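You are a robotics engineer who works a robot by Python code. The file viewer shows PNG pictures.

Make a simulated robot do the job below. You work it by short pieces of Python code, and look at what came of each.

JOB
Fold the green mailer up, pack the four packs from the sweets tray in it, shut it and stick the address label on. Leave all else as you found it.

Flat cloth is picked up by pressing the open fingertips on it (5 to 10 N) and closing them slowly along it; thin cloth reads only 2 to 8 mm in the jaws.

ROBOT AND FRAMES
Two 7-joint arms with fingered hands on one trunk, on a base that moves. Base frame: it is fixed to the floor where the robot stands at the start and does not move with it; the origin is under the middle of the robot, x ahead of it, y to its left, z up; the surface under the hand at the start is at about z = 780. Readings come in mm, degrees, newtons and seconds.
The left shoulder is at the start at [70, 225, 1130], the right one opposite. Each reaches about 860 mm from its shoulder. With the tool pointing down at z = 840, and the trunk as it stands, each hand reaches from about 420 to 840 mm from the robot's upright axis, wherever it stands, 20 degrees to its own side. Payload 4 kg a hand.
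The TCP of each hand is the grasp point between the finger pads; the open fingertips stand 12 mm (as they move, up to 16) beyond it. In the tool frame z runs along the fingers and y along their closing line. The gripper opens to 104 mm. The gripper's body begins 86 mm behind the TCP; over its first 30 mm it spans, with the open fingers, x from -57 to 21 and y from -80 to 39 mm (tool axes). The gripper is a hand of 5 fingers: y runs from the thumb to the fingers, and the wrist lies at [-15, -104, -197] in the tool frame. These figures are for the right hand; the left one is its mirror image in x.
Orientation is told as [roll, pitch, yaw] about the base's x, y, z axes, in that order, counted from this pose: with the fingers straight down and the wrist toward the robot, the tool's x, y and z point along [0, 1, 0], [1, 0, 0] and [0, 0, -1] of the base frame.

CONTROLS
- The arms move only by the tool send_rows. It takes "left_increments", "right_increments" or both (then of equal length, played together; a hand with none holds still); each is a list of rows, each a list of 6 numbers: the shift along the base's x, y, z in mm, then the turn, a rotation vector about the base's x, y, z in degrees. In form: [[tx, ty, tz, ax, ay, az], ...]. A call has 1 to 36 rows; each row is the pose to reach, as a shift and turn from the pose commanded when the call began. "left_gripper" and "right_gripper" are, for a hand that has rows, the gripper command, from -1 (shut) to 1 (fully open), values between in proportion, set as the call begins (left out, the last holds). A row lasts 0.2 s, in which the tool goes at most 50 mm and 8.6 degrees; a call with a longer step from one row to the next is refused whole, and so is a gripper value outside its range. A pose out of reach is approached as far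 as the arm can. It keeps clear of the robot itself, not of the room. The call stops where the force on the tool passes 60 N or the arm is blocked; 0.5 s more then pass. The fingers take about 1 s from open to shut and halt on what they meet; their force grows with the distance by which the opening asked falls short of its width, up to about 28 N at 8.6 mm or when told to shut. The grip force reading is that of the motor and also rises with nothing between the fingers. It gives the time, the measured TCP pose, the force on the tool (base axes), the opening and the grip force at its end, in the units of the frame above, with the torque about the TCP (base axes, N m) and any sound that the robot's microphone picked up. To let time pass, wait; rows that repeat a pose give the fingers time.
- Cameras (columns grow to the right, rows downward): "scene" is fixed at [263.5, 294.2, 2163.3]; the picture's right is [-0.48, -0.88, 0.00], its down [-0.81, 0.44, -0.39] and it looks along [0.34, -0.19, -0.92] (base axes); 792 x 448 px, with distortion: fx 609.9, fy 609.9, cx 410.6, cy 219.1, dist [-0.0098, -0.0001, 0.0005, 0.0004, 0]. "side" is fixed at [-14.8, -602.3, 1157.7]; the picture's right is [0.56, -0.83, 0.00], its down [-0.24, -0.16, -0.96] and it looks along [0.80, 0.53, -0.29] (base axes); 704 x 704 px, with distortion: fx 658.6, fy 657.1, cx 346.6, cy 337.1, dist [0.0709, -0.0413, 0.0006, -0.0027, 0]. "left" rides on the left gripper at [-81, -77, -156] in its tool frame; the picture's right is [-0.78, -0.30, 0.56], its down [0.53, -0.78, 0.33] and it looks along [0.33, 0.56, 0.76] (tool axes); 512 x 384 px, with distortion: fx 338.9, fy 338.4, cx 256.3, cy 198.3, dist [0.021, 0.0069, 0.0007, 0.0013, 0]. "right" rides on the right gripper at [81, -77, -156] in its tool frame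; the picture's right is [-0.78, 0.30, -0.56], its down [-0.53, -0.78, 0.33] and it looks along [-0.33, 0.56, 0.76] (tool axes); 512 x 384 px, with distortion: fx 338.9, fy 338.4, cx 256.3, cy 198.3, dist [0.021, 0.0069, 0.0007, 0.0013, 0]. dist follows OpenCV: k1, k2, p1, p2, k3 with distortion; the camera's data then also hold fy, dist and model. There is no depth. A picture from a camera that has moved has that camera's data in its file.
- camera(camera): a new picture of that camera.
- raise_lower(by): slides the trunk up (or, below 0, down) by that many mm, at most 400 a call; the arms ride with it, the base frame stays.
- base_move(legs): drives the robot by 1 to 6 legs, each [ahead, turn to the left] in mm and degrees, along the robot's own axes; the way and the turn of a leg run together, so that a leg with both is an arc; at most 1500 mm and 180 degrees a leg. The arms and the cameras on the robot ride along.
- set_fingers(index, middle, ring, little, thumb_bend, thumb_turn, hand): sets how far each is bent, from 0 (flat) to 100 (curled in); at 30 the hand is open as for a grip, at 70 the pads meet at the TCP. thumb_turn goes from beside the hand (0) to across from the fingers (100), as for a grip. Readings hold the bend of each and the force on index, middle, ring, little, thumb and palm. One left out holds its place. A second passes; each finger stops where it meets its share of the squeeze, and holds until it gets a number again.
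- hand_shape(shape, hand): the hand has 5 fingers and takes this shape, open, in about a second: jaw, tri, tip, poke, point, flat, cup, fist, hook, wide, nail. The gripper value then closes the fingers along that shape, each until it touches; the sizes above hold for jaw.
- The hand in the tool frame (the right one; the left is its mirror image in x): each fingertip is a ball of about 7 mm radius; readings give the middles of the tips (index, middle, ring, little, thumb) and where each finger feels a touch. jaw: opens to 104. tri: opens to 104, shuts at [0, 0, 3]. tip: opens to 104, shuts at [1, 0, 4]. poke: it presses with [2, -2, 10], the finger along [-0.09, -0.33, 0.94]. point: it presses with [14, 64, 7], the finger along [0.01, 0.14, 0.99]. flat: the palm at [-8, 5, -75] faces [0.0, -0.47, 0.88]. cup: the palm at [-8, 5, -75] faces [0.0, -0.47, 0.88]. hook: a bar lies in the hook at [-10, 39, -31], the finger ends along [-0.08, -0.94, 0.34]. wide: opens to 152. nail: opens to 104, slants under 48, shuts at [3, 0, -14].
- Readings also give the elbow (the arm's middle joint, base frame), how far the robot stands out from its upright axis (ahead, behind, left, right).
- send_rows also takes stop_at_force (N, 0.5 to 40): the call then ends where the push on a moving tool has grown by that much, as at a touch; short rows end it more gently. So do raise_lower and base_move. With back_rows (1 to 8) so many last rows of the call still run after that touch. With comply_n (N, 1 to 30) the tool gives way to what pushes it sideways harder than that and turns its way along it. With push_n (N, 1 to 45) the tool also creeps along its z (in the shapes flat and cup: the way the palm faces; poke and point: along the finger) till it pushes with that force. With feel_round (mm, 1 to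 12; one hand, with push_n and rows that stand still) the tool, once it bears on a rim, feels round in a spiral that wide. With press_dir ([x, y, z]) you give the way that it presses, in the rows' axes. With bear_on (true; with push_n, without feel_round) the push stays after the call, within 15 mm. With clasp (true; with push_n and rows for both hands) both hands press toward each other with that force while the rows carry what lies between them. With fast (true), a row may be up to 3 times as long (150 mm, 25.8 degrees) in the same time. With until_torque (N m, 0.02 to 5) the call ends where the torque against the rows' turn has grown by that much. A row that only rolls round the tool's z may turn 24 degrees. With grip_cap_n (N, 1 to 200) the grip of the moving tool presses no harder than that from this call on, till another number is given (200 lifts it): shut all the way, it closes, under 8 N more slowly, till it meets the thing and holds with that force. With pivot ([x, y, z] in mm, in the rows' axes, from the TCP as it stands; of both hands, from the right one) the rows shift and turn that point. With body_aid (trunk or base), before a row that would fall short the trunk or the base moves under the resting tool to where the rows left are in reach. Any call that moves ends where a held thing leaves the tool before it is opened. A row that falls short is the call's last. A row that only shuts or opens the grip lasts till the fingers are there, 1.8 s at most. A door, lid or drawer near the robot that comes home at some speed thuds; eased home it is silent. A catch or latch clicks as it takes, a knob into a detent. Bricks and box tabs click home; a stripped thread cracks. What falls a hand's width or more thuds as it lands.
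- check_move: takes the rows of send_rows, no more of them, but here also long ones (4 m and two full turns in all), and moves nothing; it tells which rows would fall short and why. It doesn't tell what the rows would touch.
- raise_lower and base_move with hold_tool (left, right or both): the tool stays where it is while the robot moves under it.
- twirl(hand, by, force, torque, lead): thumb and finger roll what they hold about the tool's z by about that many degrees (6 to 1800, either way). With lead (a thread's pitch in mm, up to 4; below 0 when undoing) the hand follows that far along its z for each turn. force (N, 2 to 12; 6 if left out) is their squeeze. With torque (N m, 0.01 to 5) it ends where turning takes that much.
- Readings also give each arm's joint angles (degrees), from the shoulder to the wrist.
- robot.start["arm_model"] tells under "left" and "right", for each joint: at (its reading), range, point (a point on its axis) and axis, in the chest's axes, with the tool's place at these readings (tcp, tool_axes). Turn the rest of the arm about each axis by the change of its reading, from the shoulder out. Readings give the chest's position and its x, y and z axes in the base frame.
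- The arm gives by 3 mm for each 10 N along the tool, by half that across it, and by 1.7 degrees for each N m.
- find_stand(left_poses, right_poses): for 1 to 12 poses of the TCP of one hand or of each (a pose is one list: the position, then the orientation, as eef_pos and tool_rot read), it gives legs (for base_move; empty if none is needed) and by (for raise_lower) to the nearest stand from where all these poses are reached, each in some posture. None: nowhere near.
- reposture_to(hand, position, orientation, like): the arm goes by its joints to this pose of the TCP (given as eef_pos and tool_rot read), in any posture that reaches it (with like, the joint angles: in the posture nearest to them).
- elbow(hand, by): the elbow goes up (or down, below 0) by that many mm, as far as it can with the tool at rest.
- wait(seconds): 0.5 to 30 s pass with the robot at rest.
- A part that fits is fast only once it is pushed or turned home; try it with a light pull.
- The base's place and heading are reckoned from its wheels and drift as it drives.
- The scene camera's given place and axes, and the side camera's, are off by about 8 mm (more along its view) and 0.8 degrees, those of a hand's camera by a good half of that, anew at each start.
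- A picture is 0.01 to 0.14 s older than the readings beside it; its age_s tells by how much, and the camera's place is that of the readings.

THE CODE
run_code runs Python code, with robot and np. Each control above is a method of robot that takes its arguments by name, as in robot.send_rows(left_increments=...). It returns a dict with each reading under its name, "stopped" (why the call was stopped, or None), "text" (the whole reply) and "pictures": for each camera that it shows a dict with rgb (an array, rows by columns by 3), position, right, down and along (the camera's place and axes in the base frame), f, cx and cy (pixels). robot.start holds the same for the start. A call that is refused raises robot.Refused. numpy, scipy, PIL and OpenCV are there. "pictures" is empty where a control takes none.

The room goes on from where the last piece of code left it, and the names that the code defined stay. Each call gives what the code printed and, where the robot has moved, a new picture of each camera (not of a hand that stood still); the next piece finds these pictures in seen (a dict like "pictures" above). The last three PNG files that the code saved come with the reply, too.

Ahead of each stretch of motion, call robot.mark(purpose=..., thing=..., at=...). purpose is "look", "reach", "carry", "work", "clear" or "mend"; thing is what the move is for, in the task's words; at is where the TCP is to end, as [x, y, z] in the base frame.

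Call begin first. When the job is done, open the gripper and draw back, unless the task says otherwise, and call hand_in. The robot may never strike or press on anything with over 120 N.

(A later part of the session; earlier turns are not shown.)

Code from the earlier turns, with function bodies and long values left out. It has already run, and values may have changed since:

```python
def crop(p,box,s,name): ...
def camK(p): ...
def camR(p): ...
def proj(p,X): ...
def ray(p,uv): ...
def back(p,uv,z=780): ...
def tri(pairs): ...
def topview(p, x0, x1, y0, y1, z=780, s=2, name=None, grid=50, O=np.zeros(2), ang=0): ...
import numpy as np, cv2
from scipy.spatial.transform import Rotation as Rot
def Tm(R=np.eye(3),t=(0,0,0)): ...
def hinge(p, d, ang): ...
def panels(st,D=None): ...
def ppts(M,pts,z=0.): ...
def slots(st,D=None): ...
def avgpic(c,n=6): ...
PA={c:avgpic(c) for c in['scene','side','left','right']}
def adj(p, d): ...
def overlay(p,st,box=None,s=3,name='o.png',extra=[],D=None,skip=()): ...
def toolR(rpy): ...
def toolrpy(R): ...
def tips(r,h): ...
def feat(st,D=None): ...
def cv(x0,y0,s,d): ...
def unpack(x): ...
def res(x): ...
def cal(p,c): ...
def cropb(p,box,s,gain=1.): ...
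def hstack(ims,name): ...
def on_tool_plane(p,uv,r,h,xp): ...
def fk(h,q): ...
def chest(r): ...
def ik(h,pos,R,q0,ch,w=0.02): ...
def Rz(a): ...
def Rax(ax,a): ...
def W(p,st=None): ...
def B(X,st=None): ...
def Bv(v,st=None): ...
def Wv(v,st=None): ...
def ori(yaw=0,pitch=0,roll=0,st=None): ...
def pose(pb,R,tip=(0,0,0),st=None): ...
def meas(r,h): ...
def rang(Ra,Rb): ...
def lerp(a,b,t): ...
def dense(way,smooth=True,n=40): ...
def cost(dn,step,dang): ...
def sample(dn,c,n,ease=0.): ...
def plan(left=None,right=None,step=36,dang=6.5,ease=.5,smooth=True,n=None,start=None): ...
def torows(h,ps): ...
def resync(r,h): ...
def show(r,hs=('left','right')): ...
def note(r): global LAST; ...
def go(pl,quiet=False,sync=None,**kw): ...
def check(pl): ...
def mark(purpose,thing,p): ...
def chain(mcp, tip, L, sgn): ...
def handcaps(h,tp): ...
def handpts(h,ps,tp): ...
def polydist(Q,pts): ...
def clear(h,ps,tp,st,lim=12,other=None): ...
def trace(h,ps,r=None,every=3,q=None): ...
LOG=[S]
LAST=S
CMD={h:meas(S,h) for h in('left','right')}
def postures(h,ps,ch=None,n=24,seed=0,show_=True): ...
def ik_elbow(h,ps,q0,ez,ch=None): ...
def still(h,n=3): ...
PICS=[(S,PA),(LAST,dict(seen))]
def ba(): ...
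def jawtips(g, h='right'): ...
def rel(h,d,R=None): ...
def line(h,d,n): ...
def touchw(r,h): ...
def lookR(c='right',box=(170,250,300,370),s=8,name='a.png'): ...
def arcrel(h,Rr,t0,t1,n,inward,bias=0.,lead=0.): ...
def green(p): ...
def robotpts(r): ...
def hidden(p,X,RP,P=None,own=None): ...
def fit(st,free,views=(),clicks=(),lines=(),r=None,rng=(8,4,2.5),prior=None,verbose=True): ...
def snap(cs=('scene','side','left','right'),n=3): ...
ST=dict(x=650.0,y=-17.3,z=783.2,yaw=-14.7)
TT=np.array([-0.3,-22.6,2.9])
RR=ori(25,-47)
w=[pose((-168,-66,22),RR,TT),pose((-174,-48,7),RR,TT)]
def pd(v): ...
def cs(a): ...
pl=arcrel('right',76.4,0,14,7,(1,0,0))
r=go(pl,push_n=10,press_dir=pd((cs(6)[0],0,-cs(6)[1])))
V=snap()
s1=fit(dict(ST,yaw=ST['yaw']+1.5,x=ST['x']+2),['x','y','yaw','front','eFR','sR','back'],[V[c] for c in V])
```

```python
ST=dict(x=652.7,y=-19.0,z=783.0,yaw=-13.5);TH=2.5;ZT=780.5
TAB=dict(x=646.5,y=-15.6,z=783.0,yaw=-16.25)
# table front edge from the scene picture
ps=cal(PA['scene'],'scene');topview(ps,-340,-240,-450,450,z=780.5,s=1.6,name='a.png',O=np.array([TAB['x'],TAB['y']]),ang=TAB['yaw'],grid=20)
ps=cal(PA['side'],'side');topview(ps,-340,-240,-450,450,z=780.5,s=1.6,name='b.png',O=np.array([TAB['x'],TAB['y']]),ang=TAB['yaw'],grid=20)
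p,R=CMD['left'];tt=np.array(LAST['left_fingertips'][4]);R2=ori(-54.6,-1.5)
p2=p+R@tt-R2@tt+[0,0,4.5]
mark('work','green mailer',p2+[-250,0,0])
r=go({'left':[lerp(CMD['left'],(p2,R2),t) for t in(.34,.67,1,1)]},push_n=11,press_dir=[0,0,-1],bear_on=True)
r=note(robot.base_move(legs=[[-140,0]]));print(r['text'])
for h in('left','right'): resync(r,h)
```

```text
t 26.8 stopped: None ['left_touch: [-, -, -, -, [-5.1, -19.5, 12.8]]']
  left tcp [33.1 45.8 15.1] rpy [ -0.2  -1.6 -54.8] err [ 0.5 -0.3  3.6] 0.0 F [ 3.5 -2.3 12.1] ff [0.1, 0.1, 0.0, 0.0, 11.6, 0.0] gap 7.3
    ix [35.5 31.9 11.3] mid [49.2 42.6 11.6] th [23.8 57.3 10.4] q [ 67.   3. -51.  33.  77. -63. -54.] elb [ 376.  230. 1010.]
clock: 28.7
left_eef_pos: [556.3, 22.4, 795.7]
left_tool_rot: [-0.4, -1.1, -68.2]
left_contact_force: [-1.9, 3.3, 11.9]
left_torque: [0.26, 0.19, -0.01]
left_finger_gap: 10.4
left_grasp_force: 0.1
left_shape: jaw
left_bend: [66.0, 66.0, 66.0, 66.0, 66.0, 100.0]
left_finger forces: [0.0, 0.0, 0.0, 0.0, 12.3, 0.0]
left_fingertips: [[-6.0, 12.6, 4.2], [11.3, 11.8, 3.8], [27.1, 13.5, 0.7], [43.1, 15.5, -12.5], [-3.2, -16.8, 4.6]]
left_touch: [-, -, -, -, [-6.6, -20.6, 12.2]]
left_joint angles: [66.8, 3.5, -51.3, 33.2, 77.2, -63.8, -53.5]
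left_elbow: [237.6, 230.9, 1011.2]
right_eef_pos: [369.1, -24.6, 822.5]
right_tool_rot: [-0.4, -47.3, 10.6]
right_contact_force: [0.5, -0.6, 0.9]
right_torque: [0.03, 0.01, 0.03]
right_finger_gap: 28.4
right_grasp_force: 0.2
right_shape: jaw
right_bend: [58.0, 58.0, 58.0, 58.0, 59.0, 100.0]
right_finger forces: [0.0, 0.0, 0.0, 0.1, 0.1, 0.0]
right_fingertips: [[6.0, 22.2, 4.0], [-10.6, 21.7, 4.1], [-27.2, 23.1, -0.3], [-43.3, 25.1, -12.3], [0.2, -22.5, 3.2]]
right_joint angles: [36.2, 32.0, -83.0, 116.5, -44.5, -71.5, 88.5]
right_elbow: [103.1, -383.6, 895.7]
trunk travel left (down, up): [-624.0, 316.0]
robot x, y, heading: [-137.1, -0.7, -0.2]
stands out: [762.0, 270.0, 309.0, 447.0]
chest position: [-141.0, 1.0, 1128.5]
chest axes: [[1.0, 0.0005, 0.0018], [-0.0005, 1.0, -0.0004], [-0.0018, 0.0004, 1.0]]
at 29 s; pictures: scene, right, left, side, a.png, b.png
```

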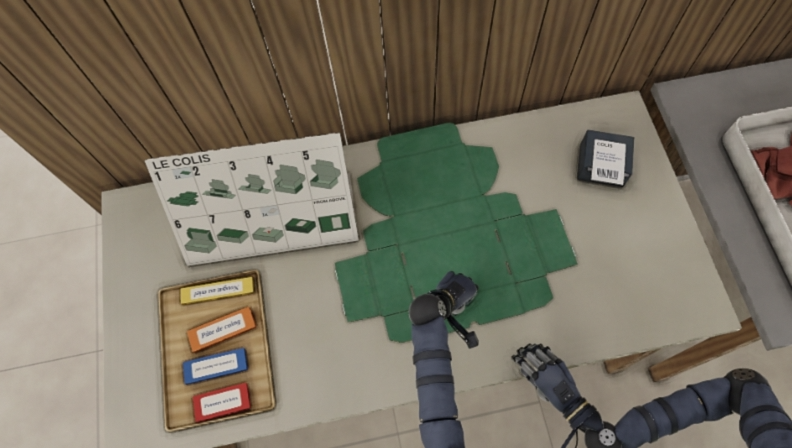

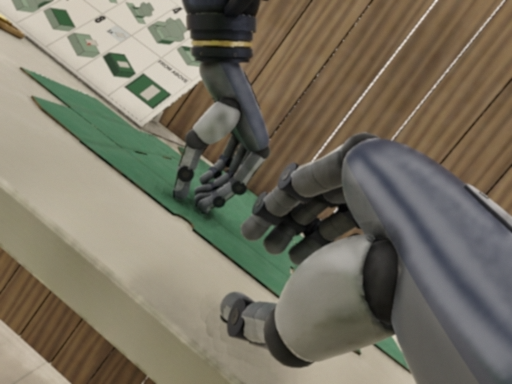

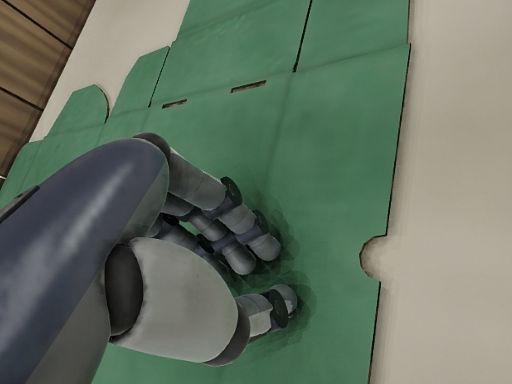

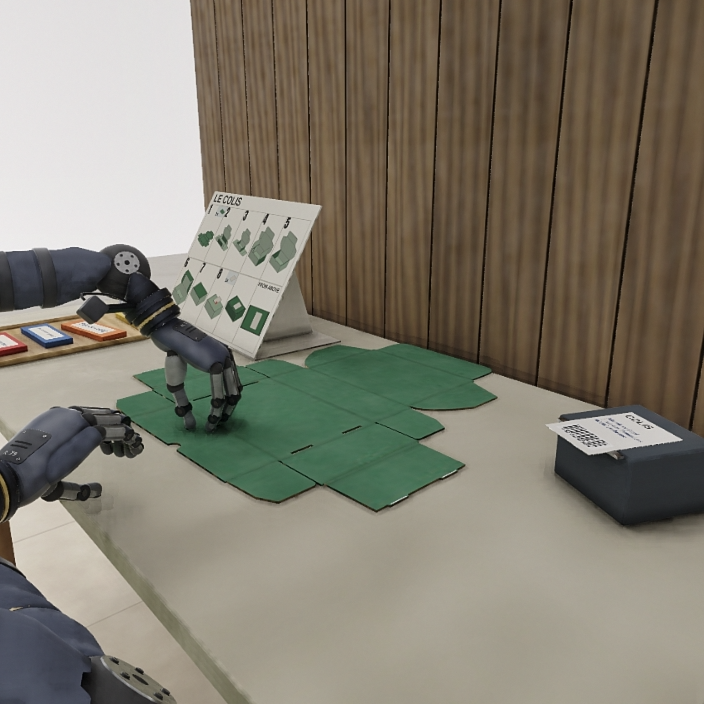

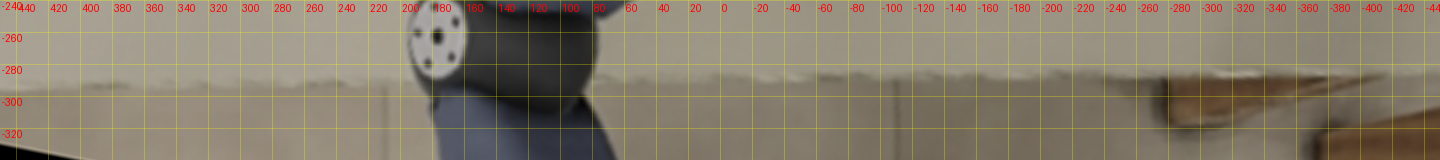

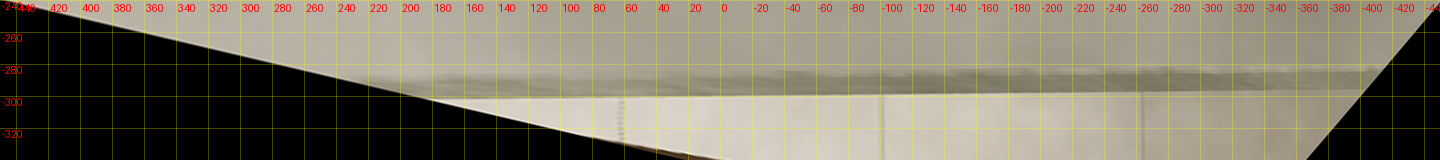

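```python
V=snap(('scene','side'));s1=fit(ST,['x','y','yaw'],[V[c] for c in V])
ST.update(x=s1['x'],y=s1['y'],yaw=s1['yaw'])
RL=ori(-55,0);pL=pose((-96,22,24),RL)
mark('mend','green mailer',pL[0])
r=go(plan(left=[pL],step=8))
r=note(robot.hand_shape(shape='wide',hand='left'));print(r['left_fingertips'],r['left_bend'],r['left_finger_gap']);show(r,['left'])
print(B(tips(r,'left')))
```

```text
fit n 363 med 0.36 {'x': (651.9, 0.2), 'y': (-19.7, 0.2), 'yaw': (-13.3, 0.0)}
t 29.7 stopped: None []
  left tcp [-95.9  20.6  26.8] rpy [  0.   -0.1 -54.9] err [ 0.1 -1.4  2.8] 0.1 F [0.2 0.9 0.6] ff [0.1, 0.0, 0.1, 0.0, 0.0, 0.1] gap 9.0
    ix [-93.5   6.8  22.6] mid [-79.8  17.4  23. ] th [-103.3   31.7   24.5] q [ 69.   2. -51.  31.  77. -65. -54.] elb [ 244.  224. 1024.]
[[-5.7, 80.3, -11.8], [10.7, 81.7, -12.5], [27.9, 80.3, -14.0], [47.5, 71.1, -31.4], [0.2, -82.4, -13.5]] [16.0, 17.0, 15.0, 7.0, 0.0, 100.0] 148.5
t 30.6 stopped: None []
  left tcp [-96.1  20.6  26.9] rpy [  0.   -0.1 -54.9] err [-0.1 -1.4  2.9] 0.1 F [ 0.2 -0.9  0.5] ff [0.0, 0.0, 0.0, 0.0, 0.0, 0.0] gap 148.5
    ix [-54.6 -48.4  38.8] mid [-40.4 -40.2  39.5] th [-143.2   88.1   40.3] q [ 69.   2. -51.  31.  77. -65. -54.] elb [ 244.  224. 1024.]
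[[ -54.61  -48.44   38.84]
 [ -40.38  -40.16   39.54]
 [ -27.11  -29.14   41.04]
 [ -16.37  -10.32   58.42]
 [-143.23   88.15   40.26]]
at 31 s; pictures: scene, left, side
```

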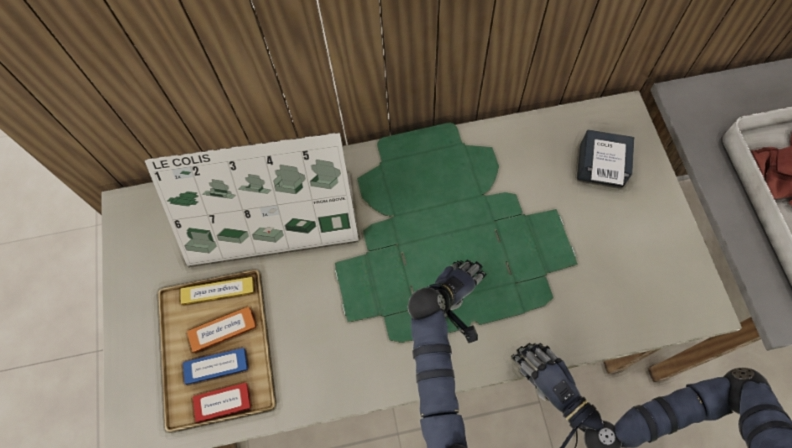

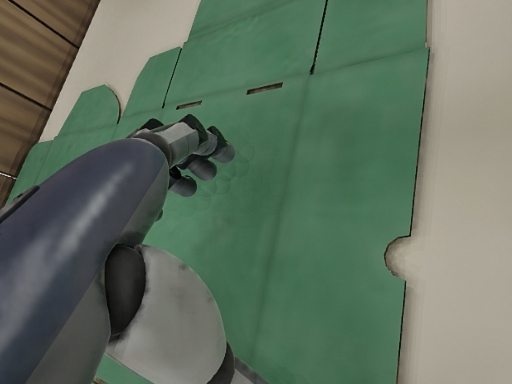

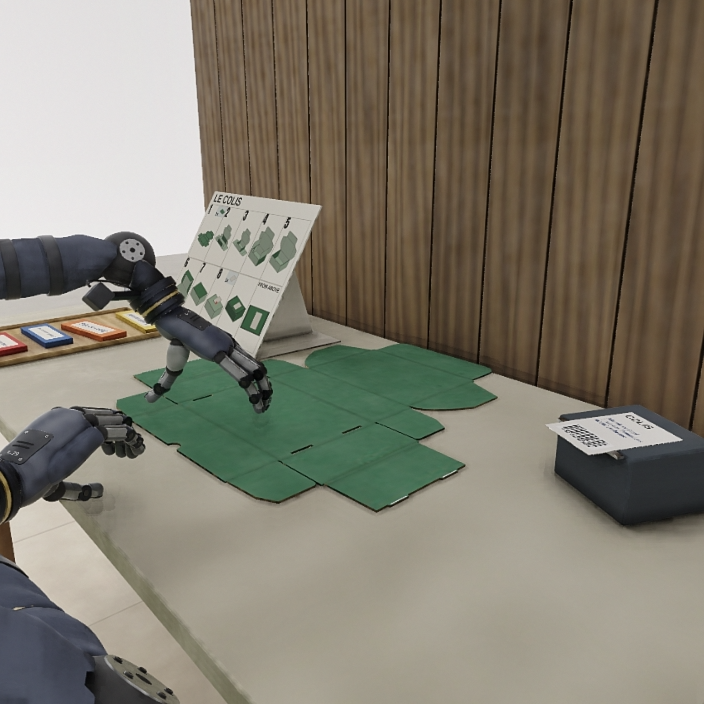

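```python
mark('reach','green mailer',CMD['left'][0]+[0,0,-33])
pl=plan(left=[rel('left',(0,0,-28))],step=12);pl['left']+=[pl['left'][-1]]*4
r=go(pl,push_n=12,press_dir=[0,0,-1]);print(touchw(r,'left'),r['left_fingertips'])
ST2=dict(x=646.5-236*0.96-70*0.28,y=-15.6+236*.28-70*.96,z=783.0,yaw=-15.8);print(ST2)
TT=np.array([-0.1,-22.6,3.0])
RR=ori(45,-52,st=ST2)
wR=[pose((-90,-50,35),ori(32,-49,st=ST2),TT,ST2),pose((-165,-70,25),ori(42,-52,st=ST2),TT,ST2),pose((-185,-75,-5),RR,TT,ST2),pose((-178,-72,-22),RR,TT,ST2)]
pL=(CMD['left'][0]+[-125,0,0],CMD['left'][1])
pl=plan(left=[pL],right=wR,step=16);print(len(pl['left']))
trace('right',pl['right']);print(robot.check_move(left_increments=torows('left',pl['left']),right_increments=torows('right',pl['right']))['text'][:300])
for a,b in zip(pl['left'],pl['right']):
    s=dict(ST,x=ST['x']+a[0][0]-CMD['left'][0][0]);print(B(b[0]+b[1]@TT,TAB).round(),clear('right',b,LAST['right_fingertips'],s,other=('left',a,LAST['left_fingertips'])))
```

```text
t 32.5 stopped: None ['left_touch: [-, [8.9, 88.9, -7.1], -, -, [-0.6, -84.2, -10.0]]']
  left tcp [-93.7  19.2  -8. ] rpy [  0.2  -0.9 -55.1] err [-0.5  0.4  4. ] 0.0 F [-3.3  2.4 13.4] ff [0.1, 7.7, 0.0, 0.0, 5.9, 0.1] gap 152.1
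    ix [-51.6 -51.3   8.1] mid [-36.3 -43.6   7.7] th [-142.7   86.9    7. ] q [ 69.  -2. -49.  18.  78. -61. -64.] elb [ 243.  196. 1026.]
[None, array([-35.7, -48.6,   0.5]), None, None, array([-142.4,   88. ,    0.7])] [[-5.7, 82.1, -14.8], [11.3, 84.5, -14.3], [27.3, 84.3, -16.8], [45.7, 77.6, -38.3], [-1.5, -83.4, -16.3]]
{'x': 400.34, 'y': -16.71999999999999, 'z': 783.0, 'yaw': -15.8}
14
right 0 [ 36.  33. -83. 119. -45. -72.  88.] 0.0 0.0 elb [ 100. -389.  899.] wr [153. -83. 882.]
right 3 [ 34.  39. -86. 126. -49. -71.  89.] 0.0 0.0 elb [  83. -414.  906.] wr [ 119. -106.  888.]
right 6 [ 30.  43. -90. 131. -58. -68.  92.] 0.0 0.0 elb [  59. -436.  911.] wr [  75. -127.  880.]
right 9 [ 27.  47. -96. 132. -69. -65.  97.] 0.0 0.0 elb [  36. -453.  916.] wr [  36. -147.  862.]
right 12 [ 25.  47. -98. 126. -75. -63. 103.] 0.0 0.0 elb [  30. -451.  911.] wr [  30. -153.  827.]
right 13 [ 26.  46. -98. 124. -76. -62. 105.] 0.0 0.0 elb [  32. -449.  910.] wr [  35. -152.  820.]
every row is in reach
left fingertips at the last pose, as now bent (base frame): [[464.0, -56.0, 780.0], [480.0, -51.0, 780.0], [495.0, -45.0, 783.0], [511.0, -33.0, 804.0], [407.0, 100.0, 782.0]]
right fingertips at the last pose, as now bent (base frame): [[230.0, -18.0, 796.0], [238.0, -32.0, 79
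[-282.  -97.   24.] []
[-290. -103.   28.] []
[-301. -110.   32.] []
[-314. -116.   34.] []
[-329. -122.   35.] []
[-345. -126.   34.] []
[-362. -131.   33.] []
[-378. -135.   30.] []
[-394. -140.   27.] []
[-408. -143.   20.] []
[-416. -145.    8.] ['th-table:3']
[-420. -146.   -4.] ['th-table:-9']
[-418. -145.  -15.] ['th-table:-20']
[-413. -143.  -22.] ['th-table:-27']
at 33 s; pictures: scene, left, side
```

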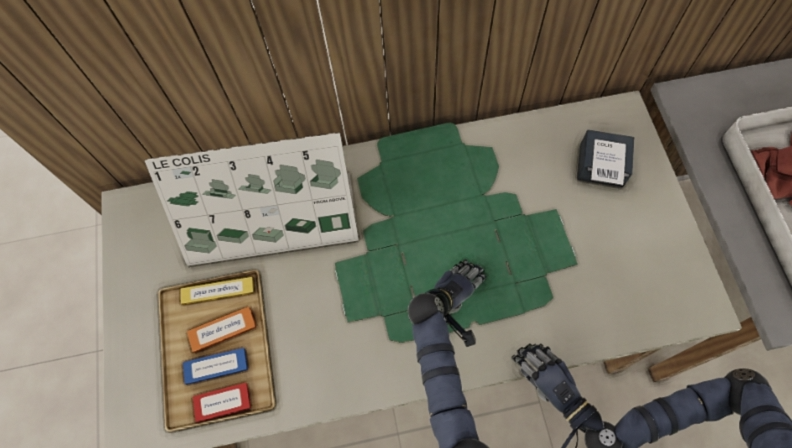

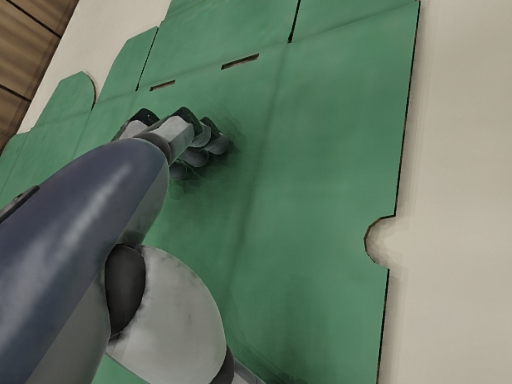

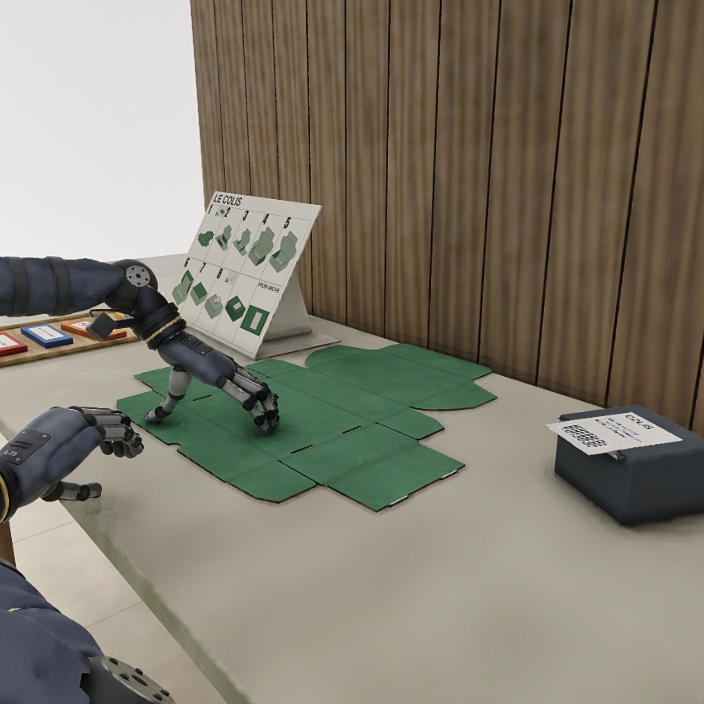

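```python
def turn(ps,Rw,pt):  # world rotation about a tool-frame point
    p,R=ps;R2=Rw@R;return (p+R@np.array(pt)-R2@np.array(pt),R2)
p,R=CMD['left'];q=turn(CMD['left'],Rax(R[:,1],8),(-3,0,-9))
mark('carry','green mailer',q[0]+[-125,0,0])
r=go({'left':[lerp(CMD['left'],q,t) for t in(.35,.7,1,1)]},push_n=12,press_dir=[0,0,-1]);print(touchw(r,'left'),r['left_fingertips'])
pL=(CMD['left'][0]+[-125,0,0],CMD['left'][1])
r=go(plan(left=[pL],right=wR,step=16));print(touchw(r,'left'))
V=snap(('scene','side'));s1=fit(dict(ST,x=ST['x']-122),['x','y','yaw'],[V[c] for c in V],rng=(12,6,3))
overlay(V['side'],s1,(0,330,520,600),2.5,'b.png',extra=list(tips(r,'left'))+list(tips(r,'right')));
```

```text
t 33.8 stopped: None ['left_touch: [[-7.0, 83.6, -7.7], [6.1, 88.3, -5.8], -, -, [0.1, -84.1, -10.1]]']
  left tcp [-93.1  18.8  -7.9] rpy [  8.1  -0.9 -55. ] err [-0.4 -0.3  3.5] 0.0 F [-1.  -1.2 11.8] ff [0.6, 5.2, 0.0, 0.0, 5.7, 0.0] gap 151.5
    ix [-52.3 -53.6   8.1] mid [-38.2 -43.7   7.6] th [-142.6   87.8    6.9] q [ 63.   5. -53.  40.  71. -57. -52.] elb [230. 239. 989.]
[array([-51.8, -54.2,   0. ]), array([-38.3, -50.5,   0.1]), None, None, array([-142.4,   87.1,    0.8])] [[-5.9, 82.9, -15.7], [11.1, 82.9, -12.8], [27.3, 84.3, -16.8], [45.7, 77.6, -38.3], [1.2, -84.7, -16.1]]
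t 37.9 stopped: None ['left_touch: [[-7.2, 82.5, -8.6], [6.8, 87.9, -7.1], -, -, [-1.0, -84.5, -10.3]]']
  left tcp [-212.3   -6.5   -9.7] rpy [  8.   -1.7 -54.5] err [2.  3.  1.7] 0.9 F [ 4.2  1.8 10.1] ff [1.6, 5.8, 0.0, 0.0, 2.4, 0.0] gap 151.9
    ix [-171.4  -77.3    4.8] mid [-158.   -68.4    8. ] th [-262.7   60.7    2.9] q [ 49.  22. -56.  85.  58. -60. -24.] elb [172. 333. 931.]
  right tcp [-418.7 -110.6   -2.3] rpy [  0.1 -52.   42.6] err [-0.6  0.3  0. ] 0.2 F [-0.1 -0.1  0.3] ff [0.0, 0.0, 0.1, 0.0, 0.0, 0.1] gap 28.4
    ix [-410.4  -94.8   12.7] mid [-399.3 -107.2   12.3] th [-427.2 -118.1  -22. ] q [ 25.  46. -97. 124. -76. -62. 104.] elb [  31. -447.  908.]
[array([-171.4,  -78.3,    0.3]), array([-156.8,  -74.6,    0.9]), None, None, array([-263.5,   61.1,   -2.2])]
fit n 89 med 1.33 {'x': (572.7, 0.8), 'y': (-1.0, 0.5), 'yaw': (-20.4, 0.2)}
at 38 s; pictures: scene, right, left, side, b.png
```

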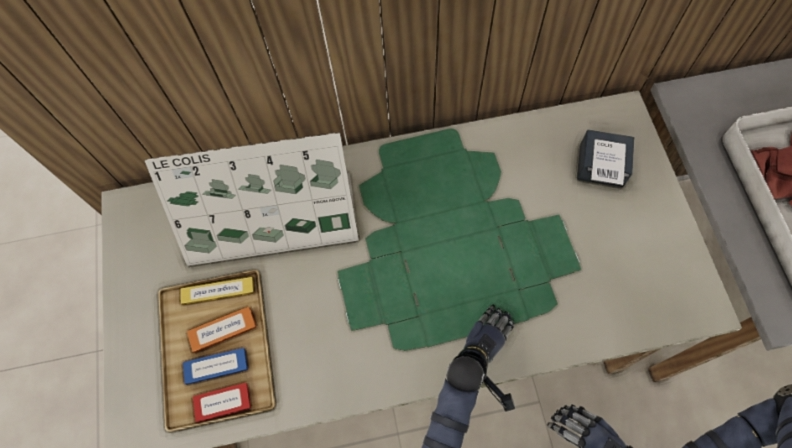

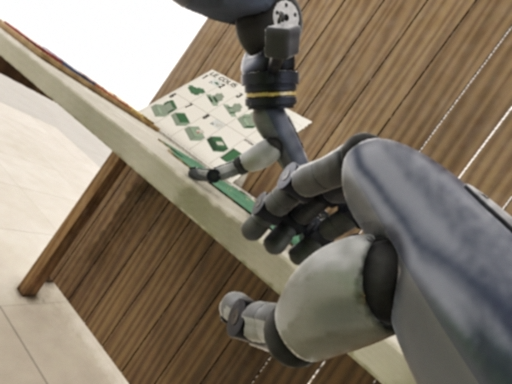

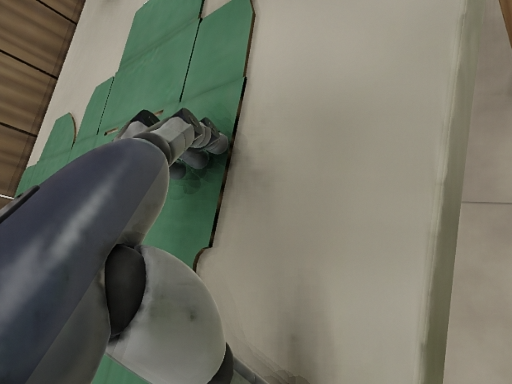

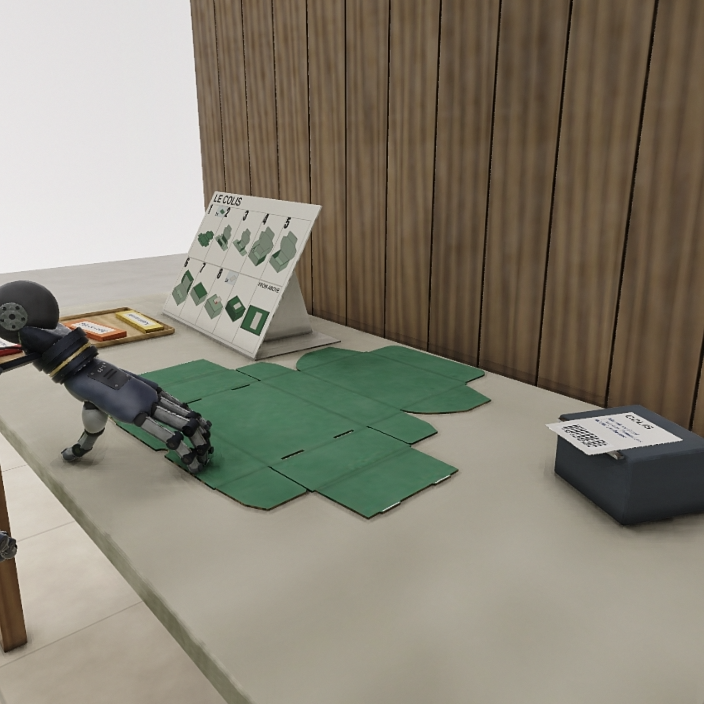

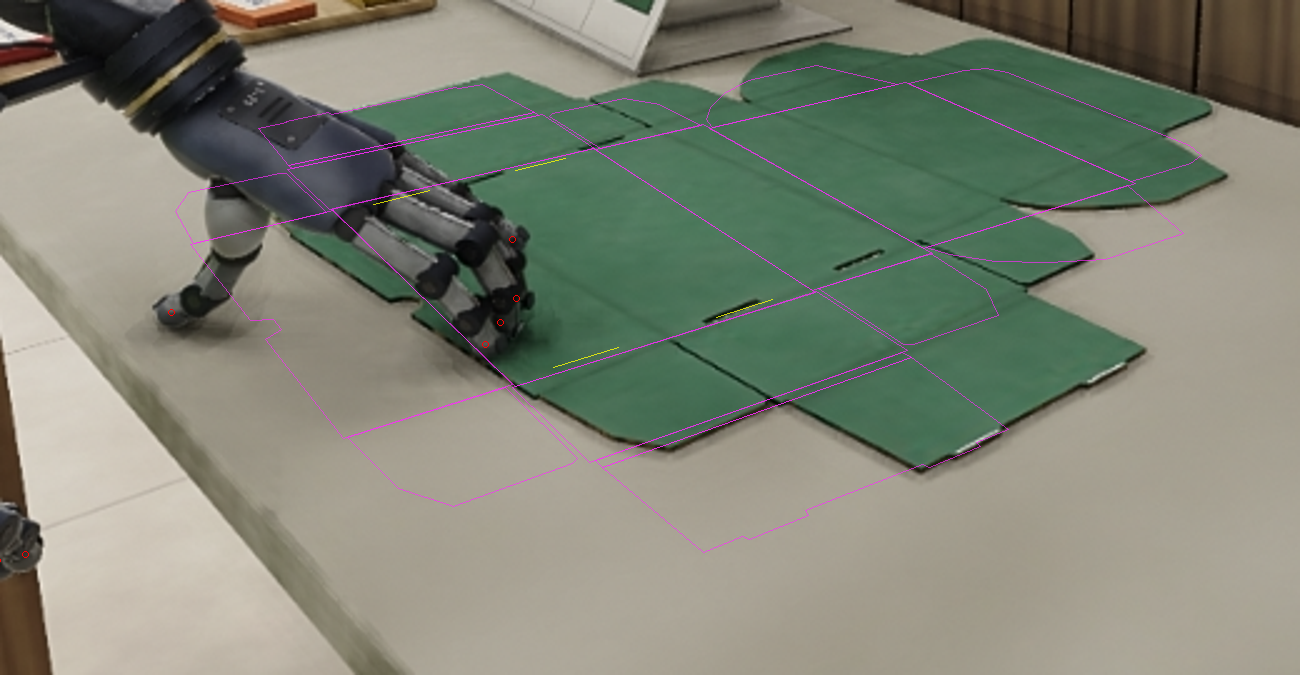

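```python
s1=fit(dict(ST,x=631,y=-18,yaw=-15),['x','y','yaw'],[V[c] for c in V],rng=(12,6,3))
ST.update(x=s1['x'],y=s1['y'],yaw=s1['yaw'])
RL=toolR([0,0,-32]);pL=(np.array([606.,30,783+38]),RL)
up=(CMD['left'][0]+[25,0,42],lerp(CMD['left'],pL,.3)[1])
mark('mend','green mailer',pL[0])
pl=plan(left=[up,pL],step=26);trace('left',pl['left'],every=4)
r=go(pl)
r=note(robot.set_fingers(hand='left',index=26,middle=100,ring=100,little=100,thumb_bend=22));print(r['left_fingertips'],r['left_bend']);print(B(tips(r,'left')))
```

```text
fit n 365 med 0.34 {'x': (632.7, 0.2), 'y': (-18.4, 0.2), 'yaw': (-12.6, 0.0)}
left 0 [ 50.  22. -56.  86.  57. -62. -20.] 0.0 0.0 elb [176. 334. 936.] wr [390. 114. 981.]
left 4 [ 57.  14. -52.  71.  50. -64.  -4.] 0.0 0.0 elb [208. 292. 963.] wr [ 449.  102. 1015.]
left 8 [ 67.   2. -50.  38.  50. -57.  -7.] 0.0 0.0 elb [ 241.  222. 1014.] wr [ 525.   98. 1018.]
t 40.2 stopped: None []
  left tcp [-38.5  42.2  33.5] rpy [ -0.1   1.1 -19.2] err [-1.9  0.8 -4.5] 1.1 F [ 0.8 -0.  -0.4] ff [0.1, 0.1, 0.1, 0.0, 0.1, 0.0] gap 151.9
    ix [38.2  9.  47.2] mid [43.7 25.8 45.1] th [-117.1   69.6   50.3] q [ 68.   2. -50.  37.  50. -57.  -7.] elb [ 244.  220. 1013.]
[[-7.8, 65.3, -0.3], [11.9, 38.7, -1.0], [31.6, 34.8, -2.1], [51.1, 36.8, -12.1], [18.1, -63.5, -3.5]] [25.0, 47.0, 49.0, 47.0, 25.0, 100.0]
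[[ 20.59  13.66  32.45]
 [  1.96  41.    33.66]
 [  4.78  60.88  34.83]
 [ 13.26  78.58  44.79]
 [-92.46  80.42  38.12]]
at 41 s; pictures: scene, left, side
```

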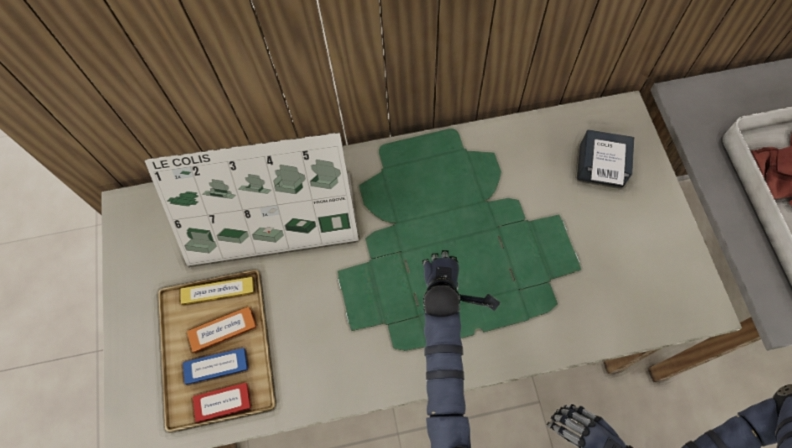

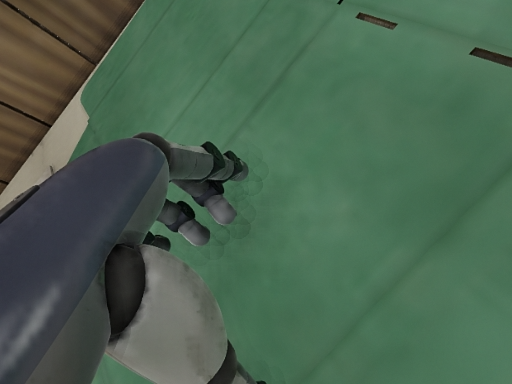

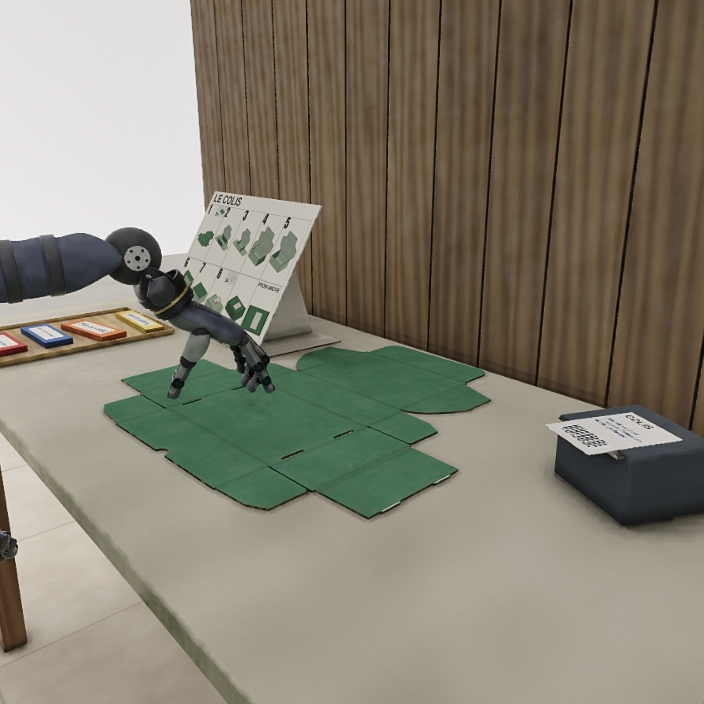

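```python
r=robot.camera(camera='left');print(r['text'][:700]);print(LAST['text'][:600])
cropb(r['pictures']['left'],(100,100,330,300),4,1.4).save('a.png')
```

```text
taken
clock: 41.5
left_eef_pos: [604.4, 31.5, 816.4]
left_tool_rot: [0.0, 1.1, -31.8]
left_contact_force: [0.3, -0.6, 0.0]
left_mean force: [0.1, 0.3, -0.21]
left_torque: [-0.01, -0.01, -0.01]
left_finger_gap: 115.5
left_grasp_force: 0.1
left_shape: fingers
left_bend: [25.0, 47.0, 49.0, 47.0, 25.0, 100.0]
left_finger forces: [0.0, 0.1, 0.0, 0.0, 0.1, 0.1]
left_fingertips: [[-7.8, 65.3, -0.3], [11.9, 38.7, -1.0], [31.6, 34.8, -2.1], [51.1, 36.8, -12.1], [18.1, -63.5, -3.5]]
left_joint angles: [67.5, 2.1, -50.2, 37.5, 50.0, -57.1, -6.8]
left_elbow: [240.6, 219.9, 1011.7]
right_eef_pos: [219.3, -30.6,
at 41 s; pictures: a.png
```

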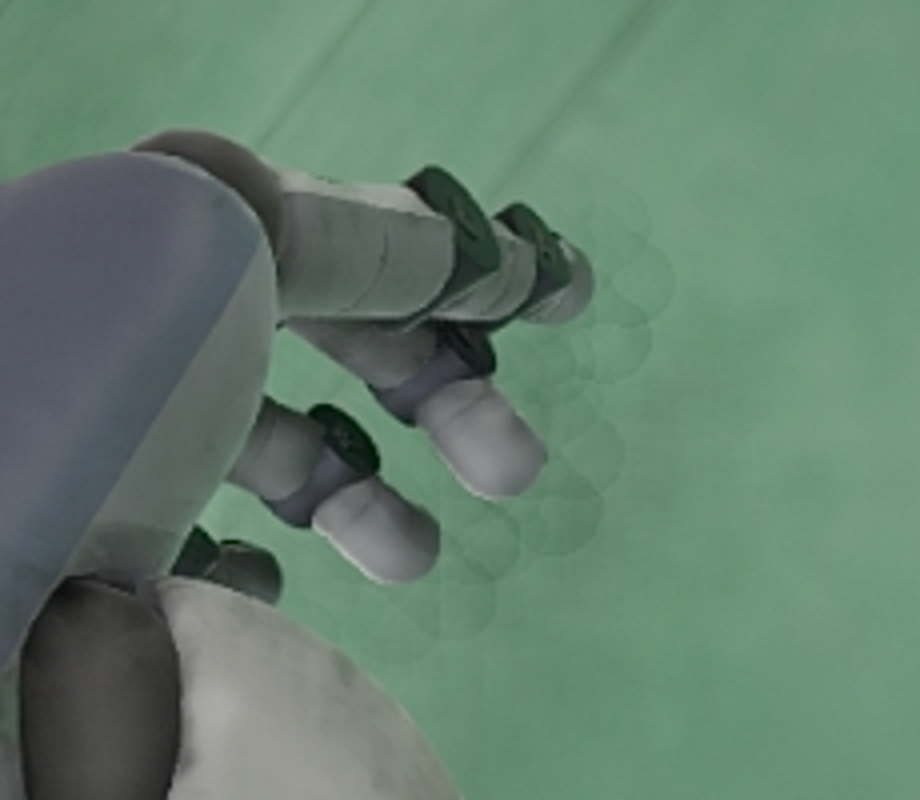

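```python
r=note(robot.wait(seconds=1.0));print(r['left_fingertips'],r['left_bend']);show(r,['left'])
```

```text
[[-5.7, 61.0, 1.8], [9.9, -1.0, -23.3], [25.7, -7.9, -22.5], [35.9, -3.4, -19.6], [18.1, -63.5, -3.5]] [28.0, 80.0, 80.0, 76.0, 25.0, 100.0]
t 42.5 stopped: None []
  left tcp [-38.6  42.6  33.3] rpy [ -0.    1.1 -19.2] err [-2.   1.2 -4.7] 1.1 F [-0.3 -0.6 -0.1] ff [0.0, 0.0, 0.0, 0.0, 0.0, 0.0] gap 110.5
    ix [17.1 17.1 30.3] mid [-35.9  52.1  56.6] th [-92.6  80.5  38. ] q [ 68.   2. -50.  38.  50. -57.  -7.] elb [ 241.  220. 1012.]
at 42 s; pictures: scene, left, side
```

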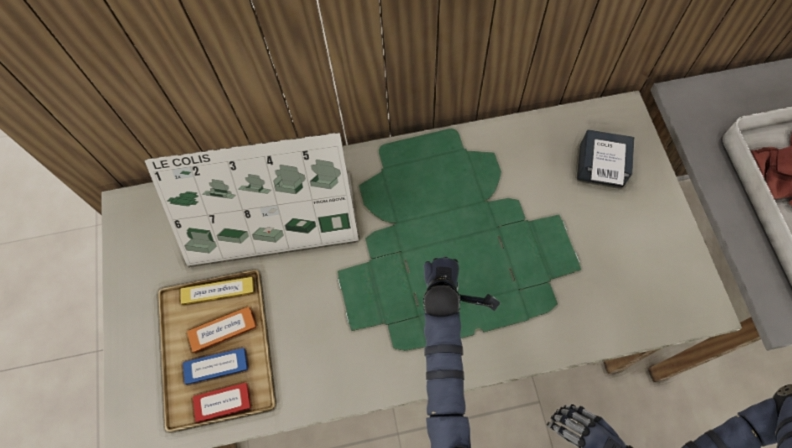

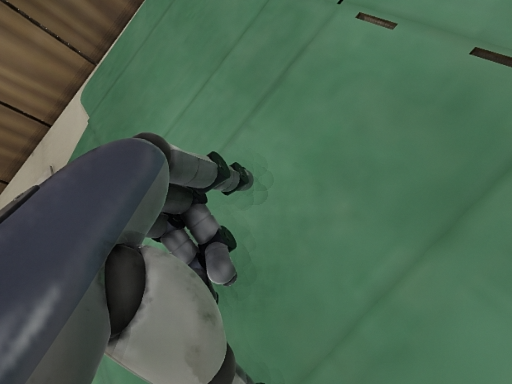

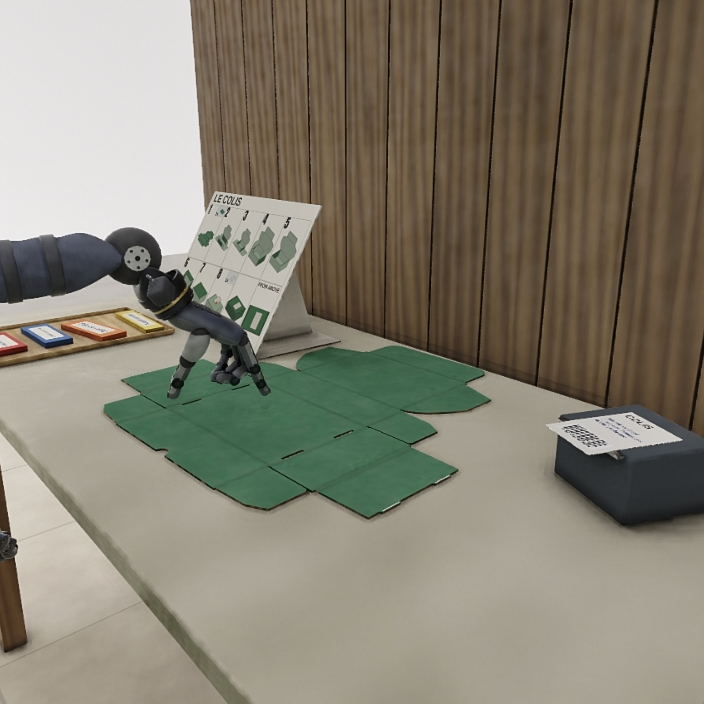

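```python
def resync(r,h):
    p,R=meas(r,h);F=np.array(r[h+'_contact_force']);Ft=R.T@F;Tq=np.array(r[h+'_torque'])
    if np.linalg.norm(F)<1.8: Ft=Ft*0;Tq=Tq*0
    CMD[h]=(p-R@(Ft*np.array([.15,.15,.3])),Rot.from_rotvec(-np.radians(1.7)*Tq).as_matrix()@R)
_go=go
def go(pl,**kw):
    r=_go(pl,**kw)
    for h in pl:
        p,R=meas(r,h)
        if np.linalg.norm(r[h+'_contact_force'])<1.5 and (np.linalg.norm(p-CMD[h][0])>3 or rang(R,CMD[h][1])>.8): resync(r,h);print('  resynced',h)
    return r
def where(st,free=('x','y','yaw'),cs=('scene','side'),**kw):
    global V
    V=snap(cs,n=2);return fit(st,list(free),[V[c] for c in V],**kw)
resync(LAST,'left')
RL=toolR([0,-2.4,-32]);pL=(CMD['left'][0]+[0,0,-24],RL)
mark('reach','green mailer',pL[0])
pl=plan(left=[pL],step=11);pl['left']+=[pl['left'][-1]]*4
r=go(pl,push_n=10,press_dir=[0,0,-1]);print(touchw(r,'left'),r['left_fingertips'])
def drag(h,d,dyaw,n,N=10):
    p,R=CMD[h];q=(p+np.array(d,float),Rz(dyaw)@R)
    return go(plan(**{h:[q]},n=n,ease=.3),push_n=N,press_dir=[0,0,-1])
ff=r['left_finger forces']
if ff[0]>2 and ff[4]>2 and sum(ff[1:4])<1:
    mark('carry','green mailer',CMD['left'][0]+[-165,0,0])
    r=drag('left',(-25,0,0),-.5,4);print(touchw(r,'left'),r['left_fingertips'])
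    s1=where(dict(ST,x=ST['x']-15),rng=(12,6,3))
```

```text
t 44.4 stopped: None ['left_touch: [[-7.1, 64.7, 7.6], -, -, -, [18.6, -62.7, 2.9]]']
  left tcp [-38.2  43.1   4.3] rpy [  0.3  -2.  -19.5] err [-0.1  0.2  3.6] 1.2 F [ 0.1  1.  12.1] ff [0.2, 0.0, 0.1, 0.1, 11.0, 0.0] gap 115.2
    ix [20.9 13.6  6.6] mid [-44.   53.7  61.8] th [-92.1  81.3   5.7] q [ 64.   3. -50.  38.  49. -51.  -8.] elb [233. 222. 996.]
[array([20.6, 14.7, -1.1]), None, None, None, array([-91. ,  81.5,  -0.7])] [[-8.0, 65.6, -0.1], [8.4, -7.0, -57.7], [24.8, -11.0, -60.2], [33.1, -19.3, -51.6], [18.1, -63.5, -3.5]]
at 44 s; pictures: scene, left, side
```

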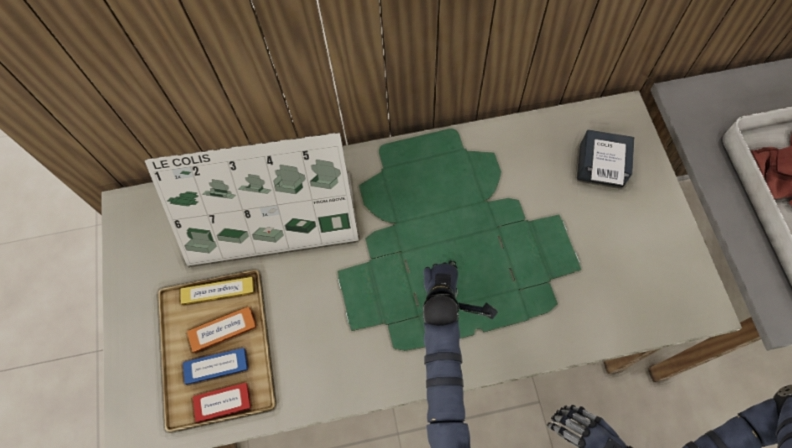

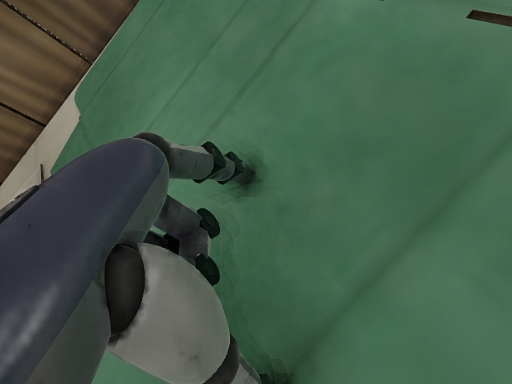

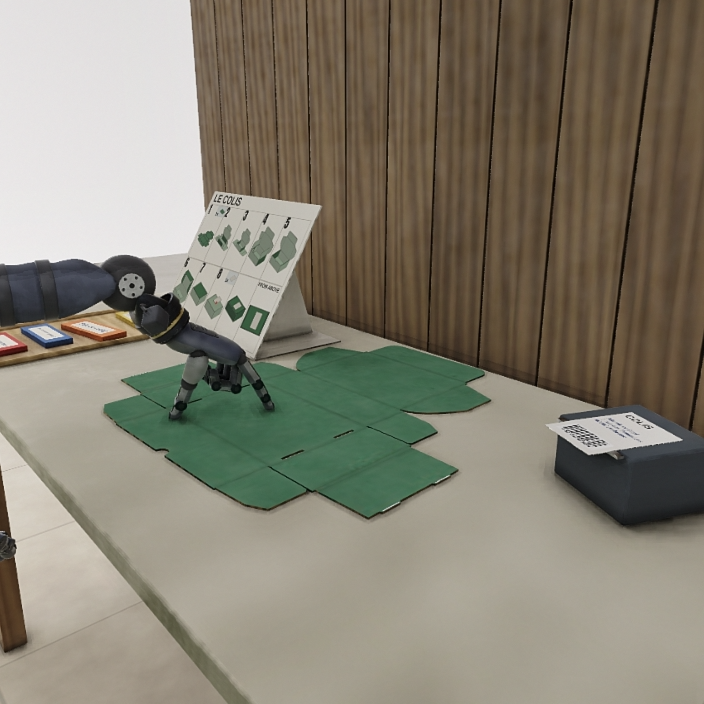

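```python
mark('carry','green mailer',CMD['left'][0]+[-165,0,0])
p,R=CMD['left'];q=turn(CMD['left'],Rax(R[:,0],2.0),(0,0,0));print(toolrpy(q[1]))
q2=(q[0]+[-25,0,0],Rz(-.5)@q[1])
r=go({'left':[q]+[lerp(q,q2,t) for t in(.15,.4,.7,1)]},push_n=10,press_dir=[0,0,-1]);print(touchw(r,'left'),r['left_fingertips'])
s1=where(dict(ST,x=ST['x']-15),rng=(12,6,3))
```

```text
[ -0.06  -1.16 -31.88]
t 45.9 stopped: None ['left_touch: [[-6.4, 65.1, 5.9], -, -, -, [17.1, -58.7, 5.2]]']
  left tcp [-60.7  37.7   6. ] rpy [  0.3  -0.5 -20.3] err [0.7 0.2 3.4] 1.0 F [ 4.5  1.3 11.2] ff [0.9, 0.0, 0.1, 0.0, 10.3, 0.1] gap 108.2
    ix [-1.5  9.6  6.4] mid [-64.9  47.9  63.7] th [-106.7   74.3    5.6] q [ 61.   6. -51.  48.  47. -56.  -3.] elb [227. 246. 979.]
[array([-1.8,  9.2,  0.6]), None, None, None, array([-109.8,   74.1,    0.4])] [[-5.8, 65.3, 0.1], [8.4, -7.0, -57.7], [23.9, -10.1, -62.6], [35.7, -9.6, -67.1], [18.4, -55.8, 0.0]]
fit n 375 med 0.41 {'x': (626.4, 0.1), 'y': (-19.2, 0.2), 'yaw': (-12.0, 0.0)}
at 46 s; pictures: scene, left, side
```

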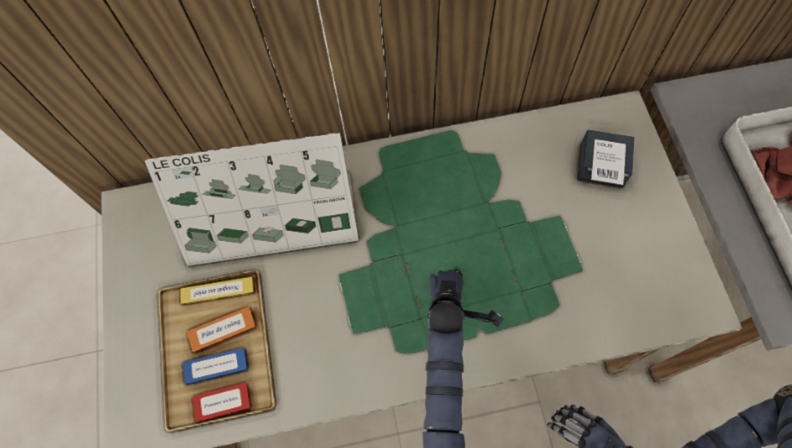

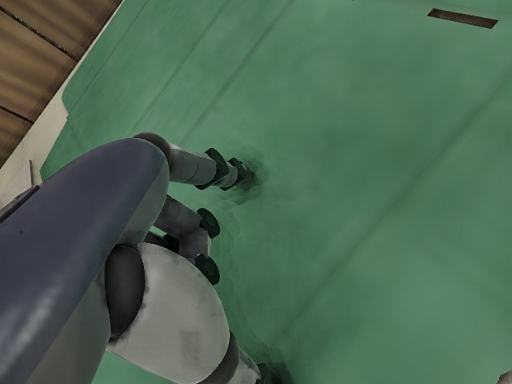

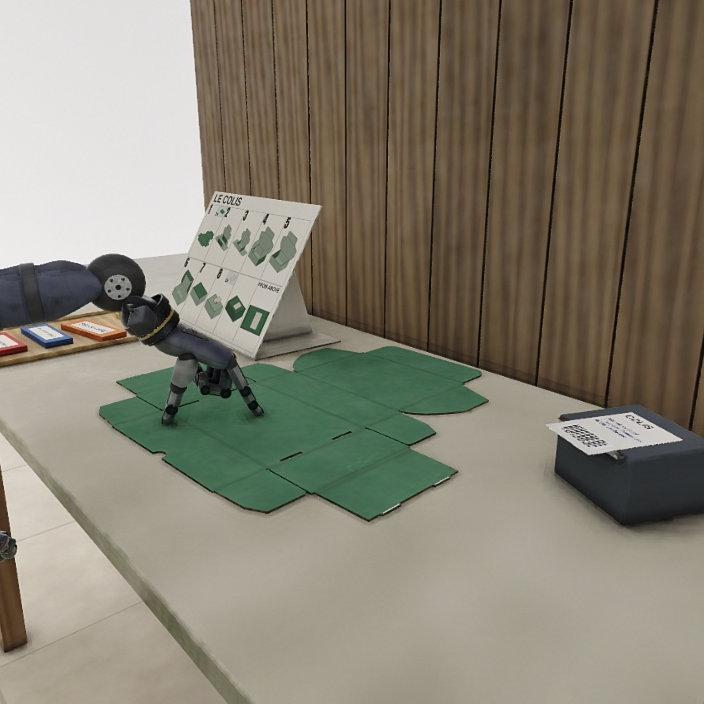

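```python
ST.update(x=s1['x'],y=s1['y'],yaw=s1['yaw'])
p,R=CMD['left'];q=turn(CMD['left'],Rax(R[:,0],6.5),(-6,65,0));print(toolrpy(q[1]))
r=go({'left':[lerp(CMD['left'],q,t) for t in(.4,.8,1,1)]},push_n=8,press_dir=[0,0,-1]);print(touchw(r,'left'),r['left_fingertips'])
r=drag('left',(-30,0,0),0,5,N=8);print(touchw(r,'left'),r['left_fingertips'])
s1=where(dict(ST,x=ST['x']-18),rng=(12,6,3))
```

```text
[  0.05   5.07 -32.58]
t 46.6 stopped: stopped in row 2 (left hand): the held thing left the tool; the commanded pose is now the measured one ['left_touch: [[-7.0, 62.3, 7.5], -, -, -, [14.1, -58.2, 7.3]]']
  left tcp [-53.9  42.2   6.5] rpy [  0.6  -0.1 -21. ] err [0.1 0.1 0.6] 0.1 F [0.9 0.8 2. ] ff [1.2, 0.0, 0.0, 0.0, 1.8, 0.1] gap 106.1
    ix [ 1.1 12.9  5.2] mid [-57.8  52.   64.3] th [-103.    75.8    6.5] q [ 61.   6. -51.  48.  47. -56.  -4.] elb [223. 242. 979.]
[array([ 1.7, 13.4, -1. ]), None, None, None, array([-103.2,   76.3,   -0.8])] [[-7.6, 61.9, 1.3], [8.4, -7.0, -57.7], [23.9, -10.1, -62.6], [35.7, -9.6, -67.1], [13.8, -57.9, 0.0]]
t 47.9 stopped: stopped in row 5 (left hand): the held thing left the tool; the commanded pose is now the measured one ['left_touch: [[-5.7, 61.7, 6.8], -, -, -, [13.1, -58.4, 6.9]]']
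  left tcp [-69.4  36.5   5.7] rpy [  0.7  -0.1 -21.1] err [0. 0. 0.] 0.0 F [-0.6  0.7  1.1] ff [1.0, 0.0, 0.0, 0.0, 1.5, 0.1] gap 106.5
    ix [-14.3   8.5   4.3] mid [-73.3  46.3  63.5] th [-119.1   69.8    5.8] q [ 59.   8. -51.  55.  45. -59.   0.] elb [220. 257. 968.]
[array([-13.9,   9.1,  -1.1]), None, None, None, array([-119.1,   69.9,   -1.1])] [[-6.3, 61.5, 1.4], [8.4, -7.0, -57.7], [23.9, -10.1, -62.6], [35.7, -9.6, -67.1], [13.1, -58.3, 0.0]]
fit n 372 med 0.38 {'x': (620.5, 0.1), 'y': (-18.7, 0.2), 'yaw': (-11.4, 0.0)}
at 48 s; pictures: scene, left, side
```

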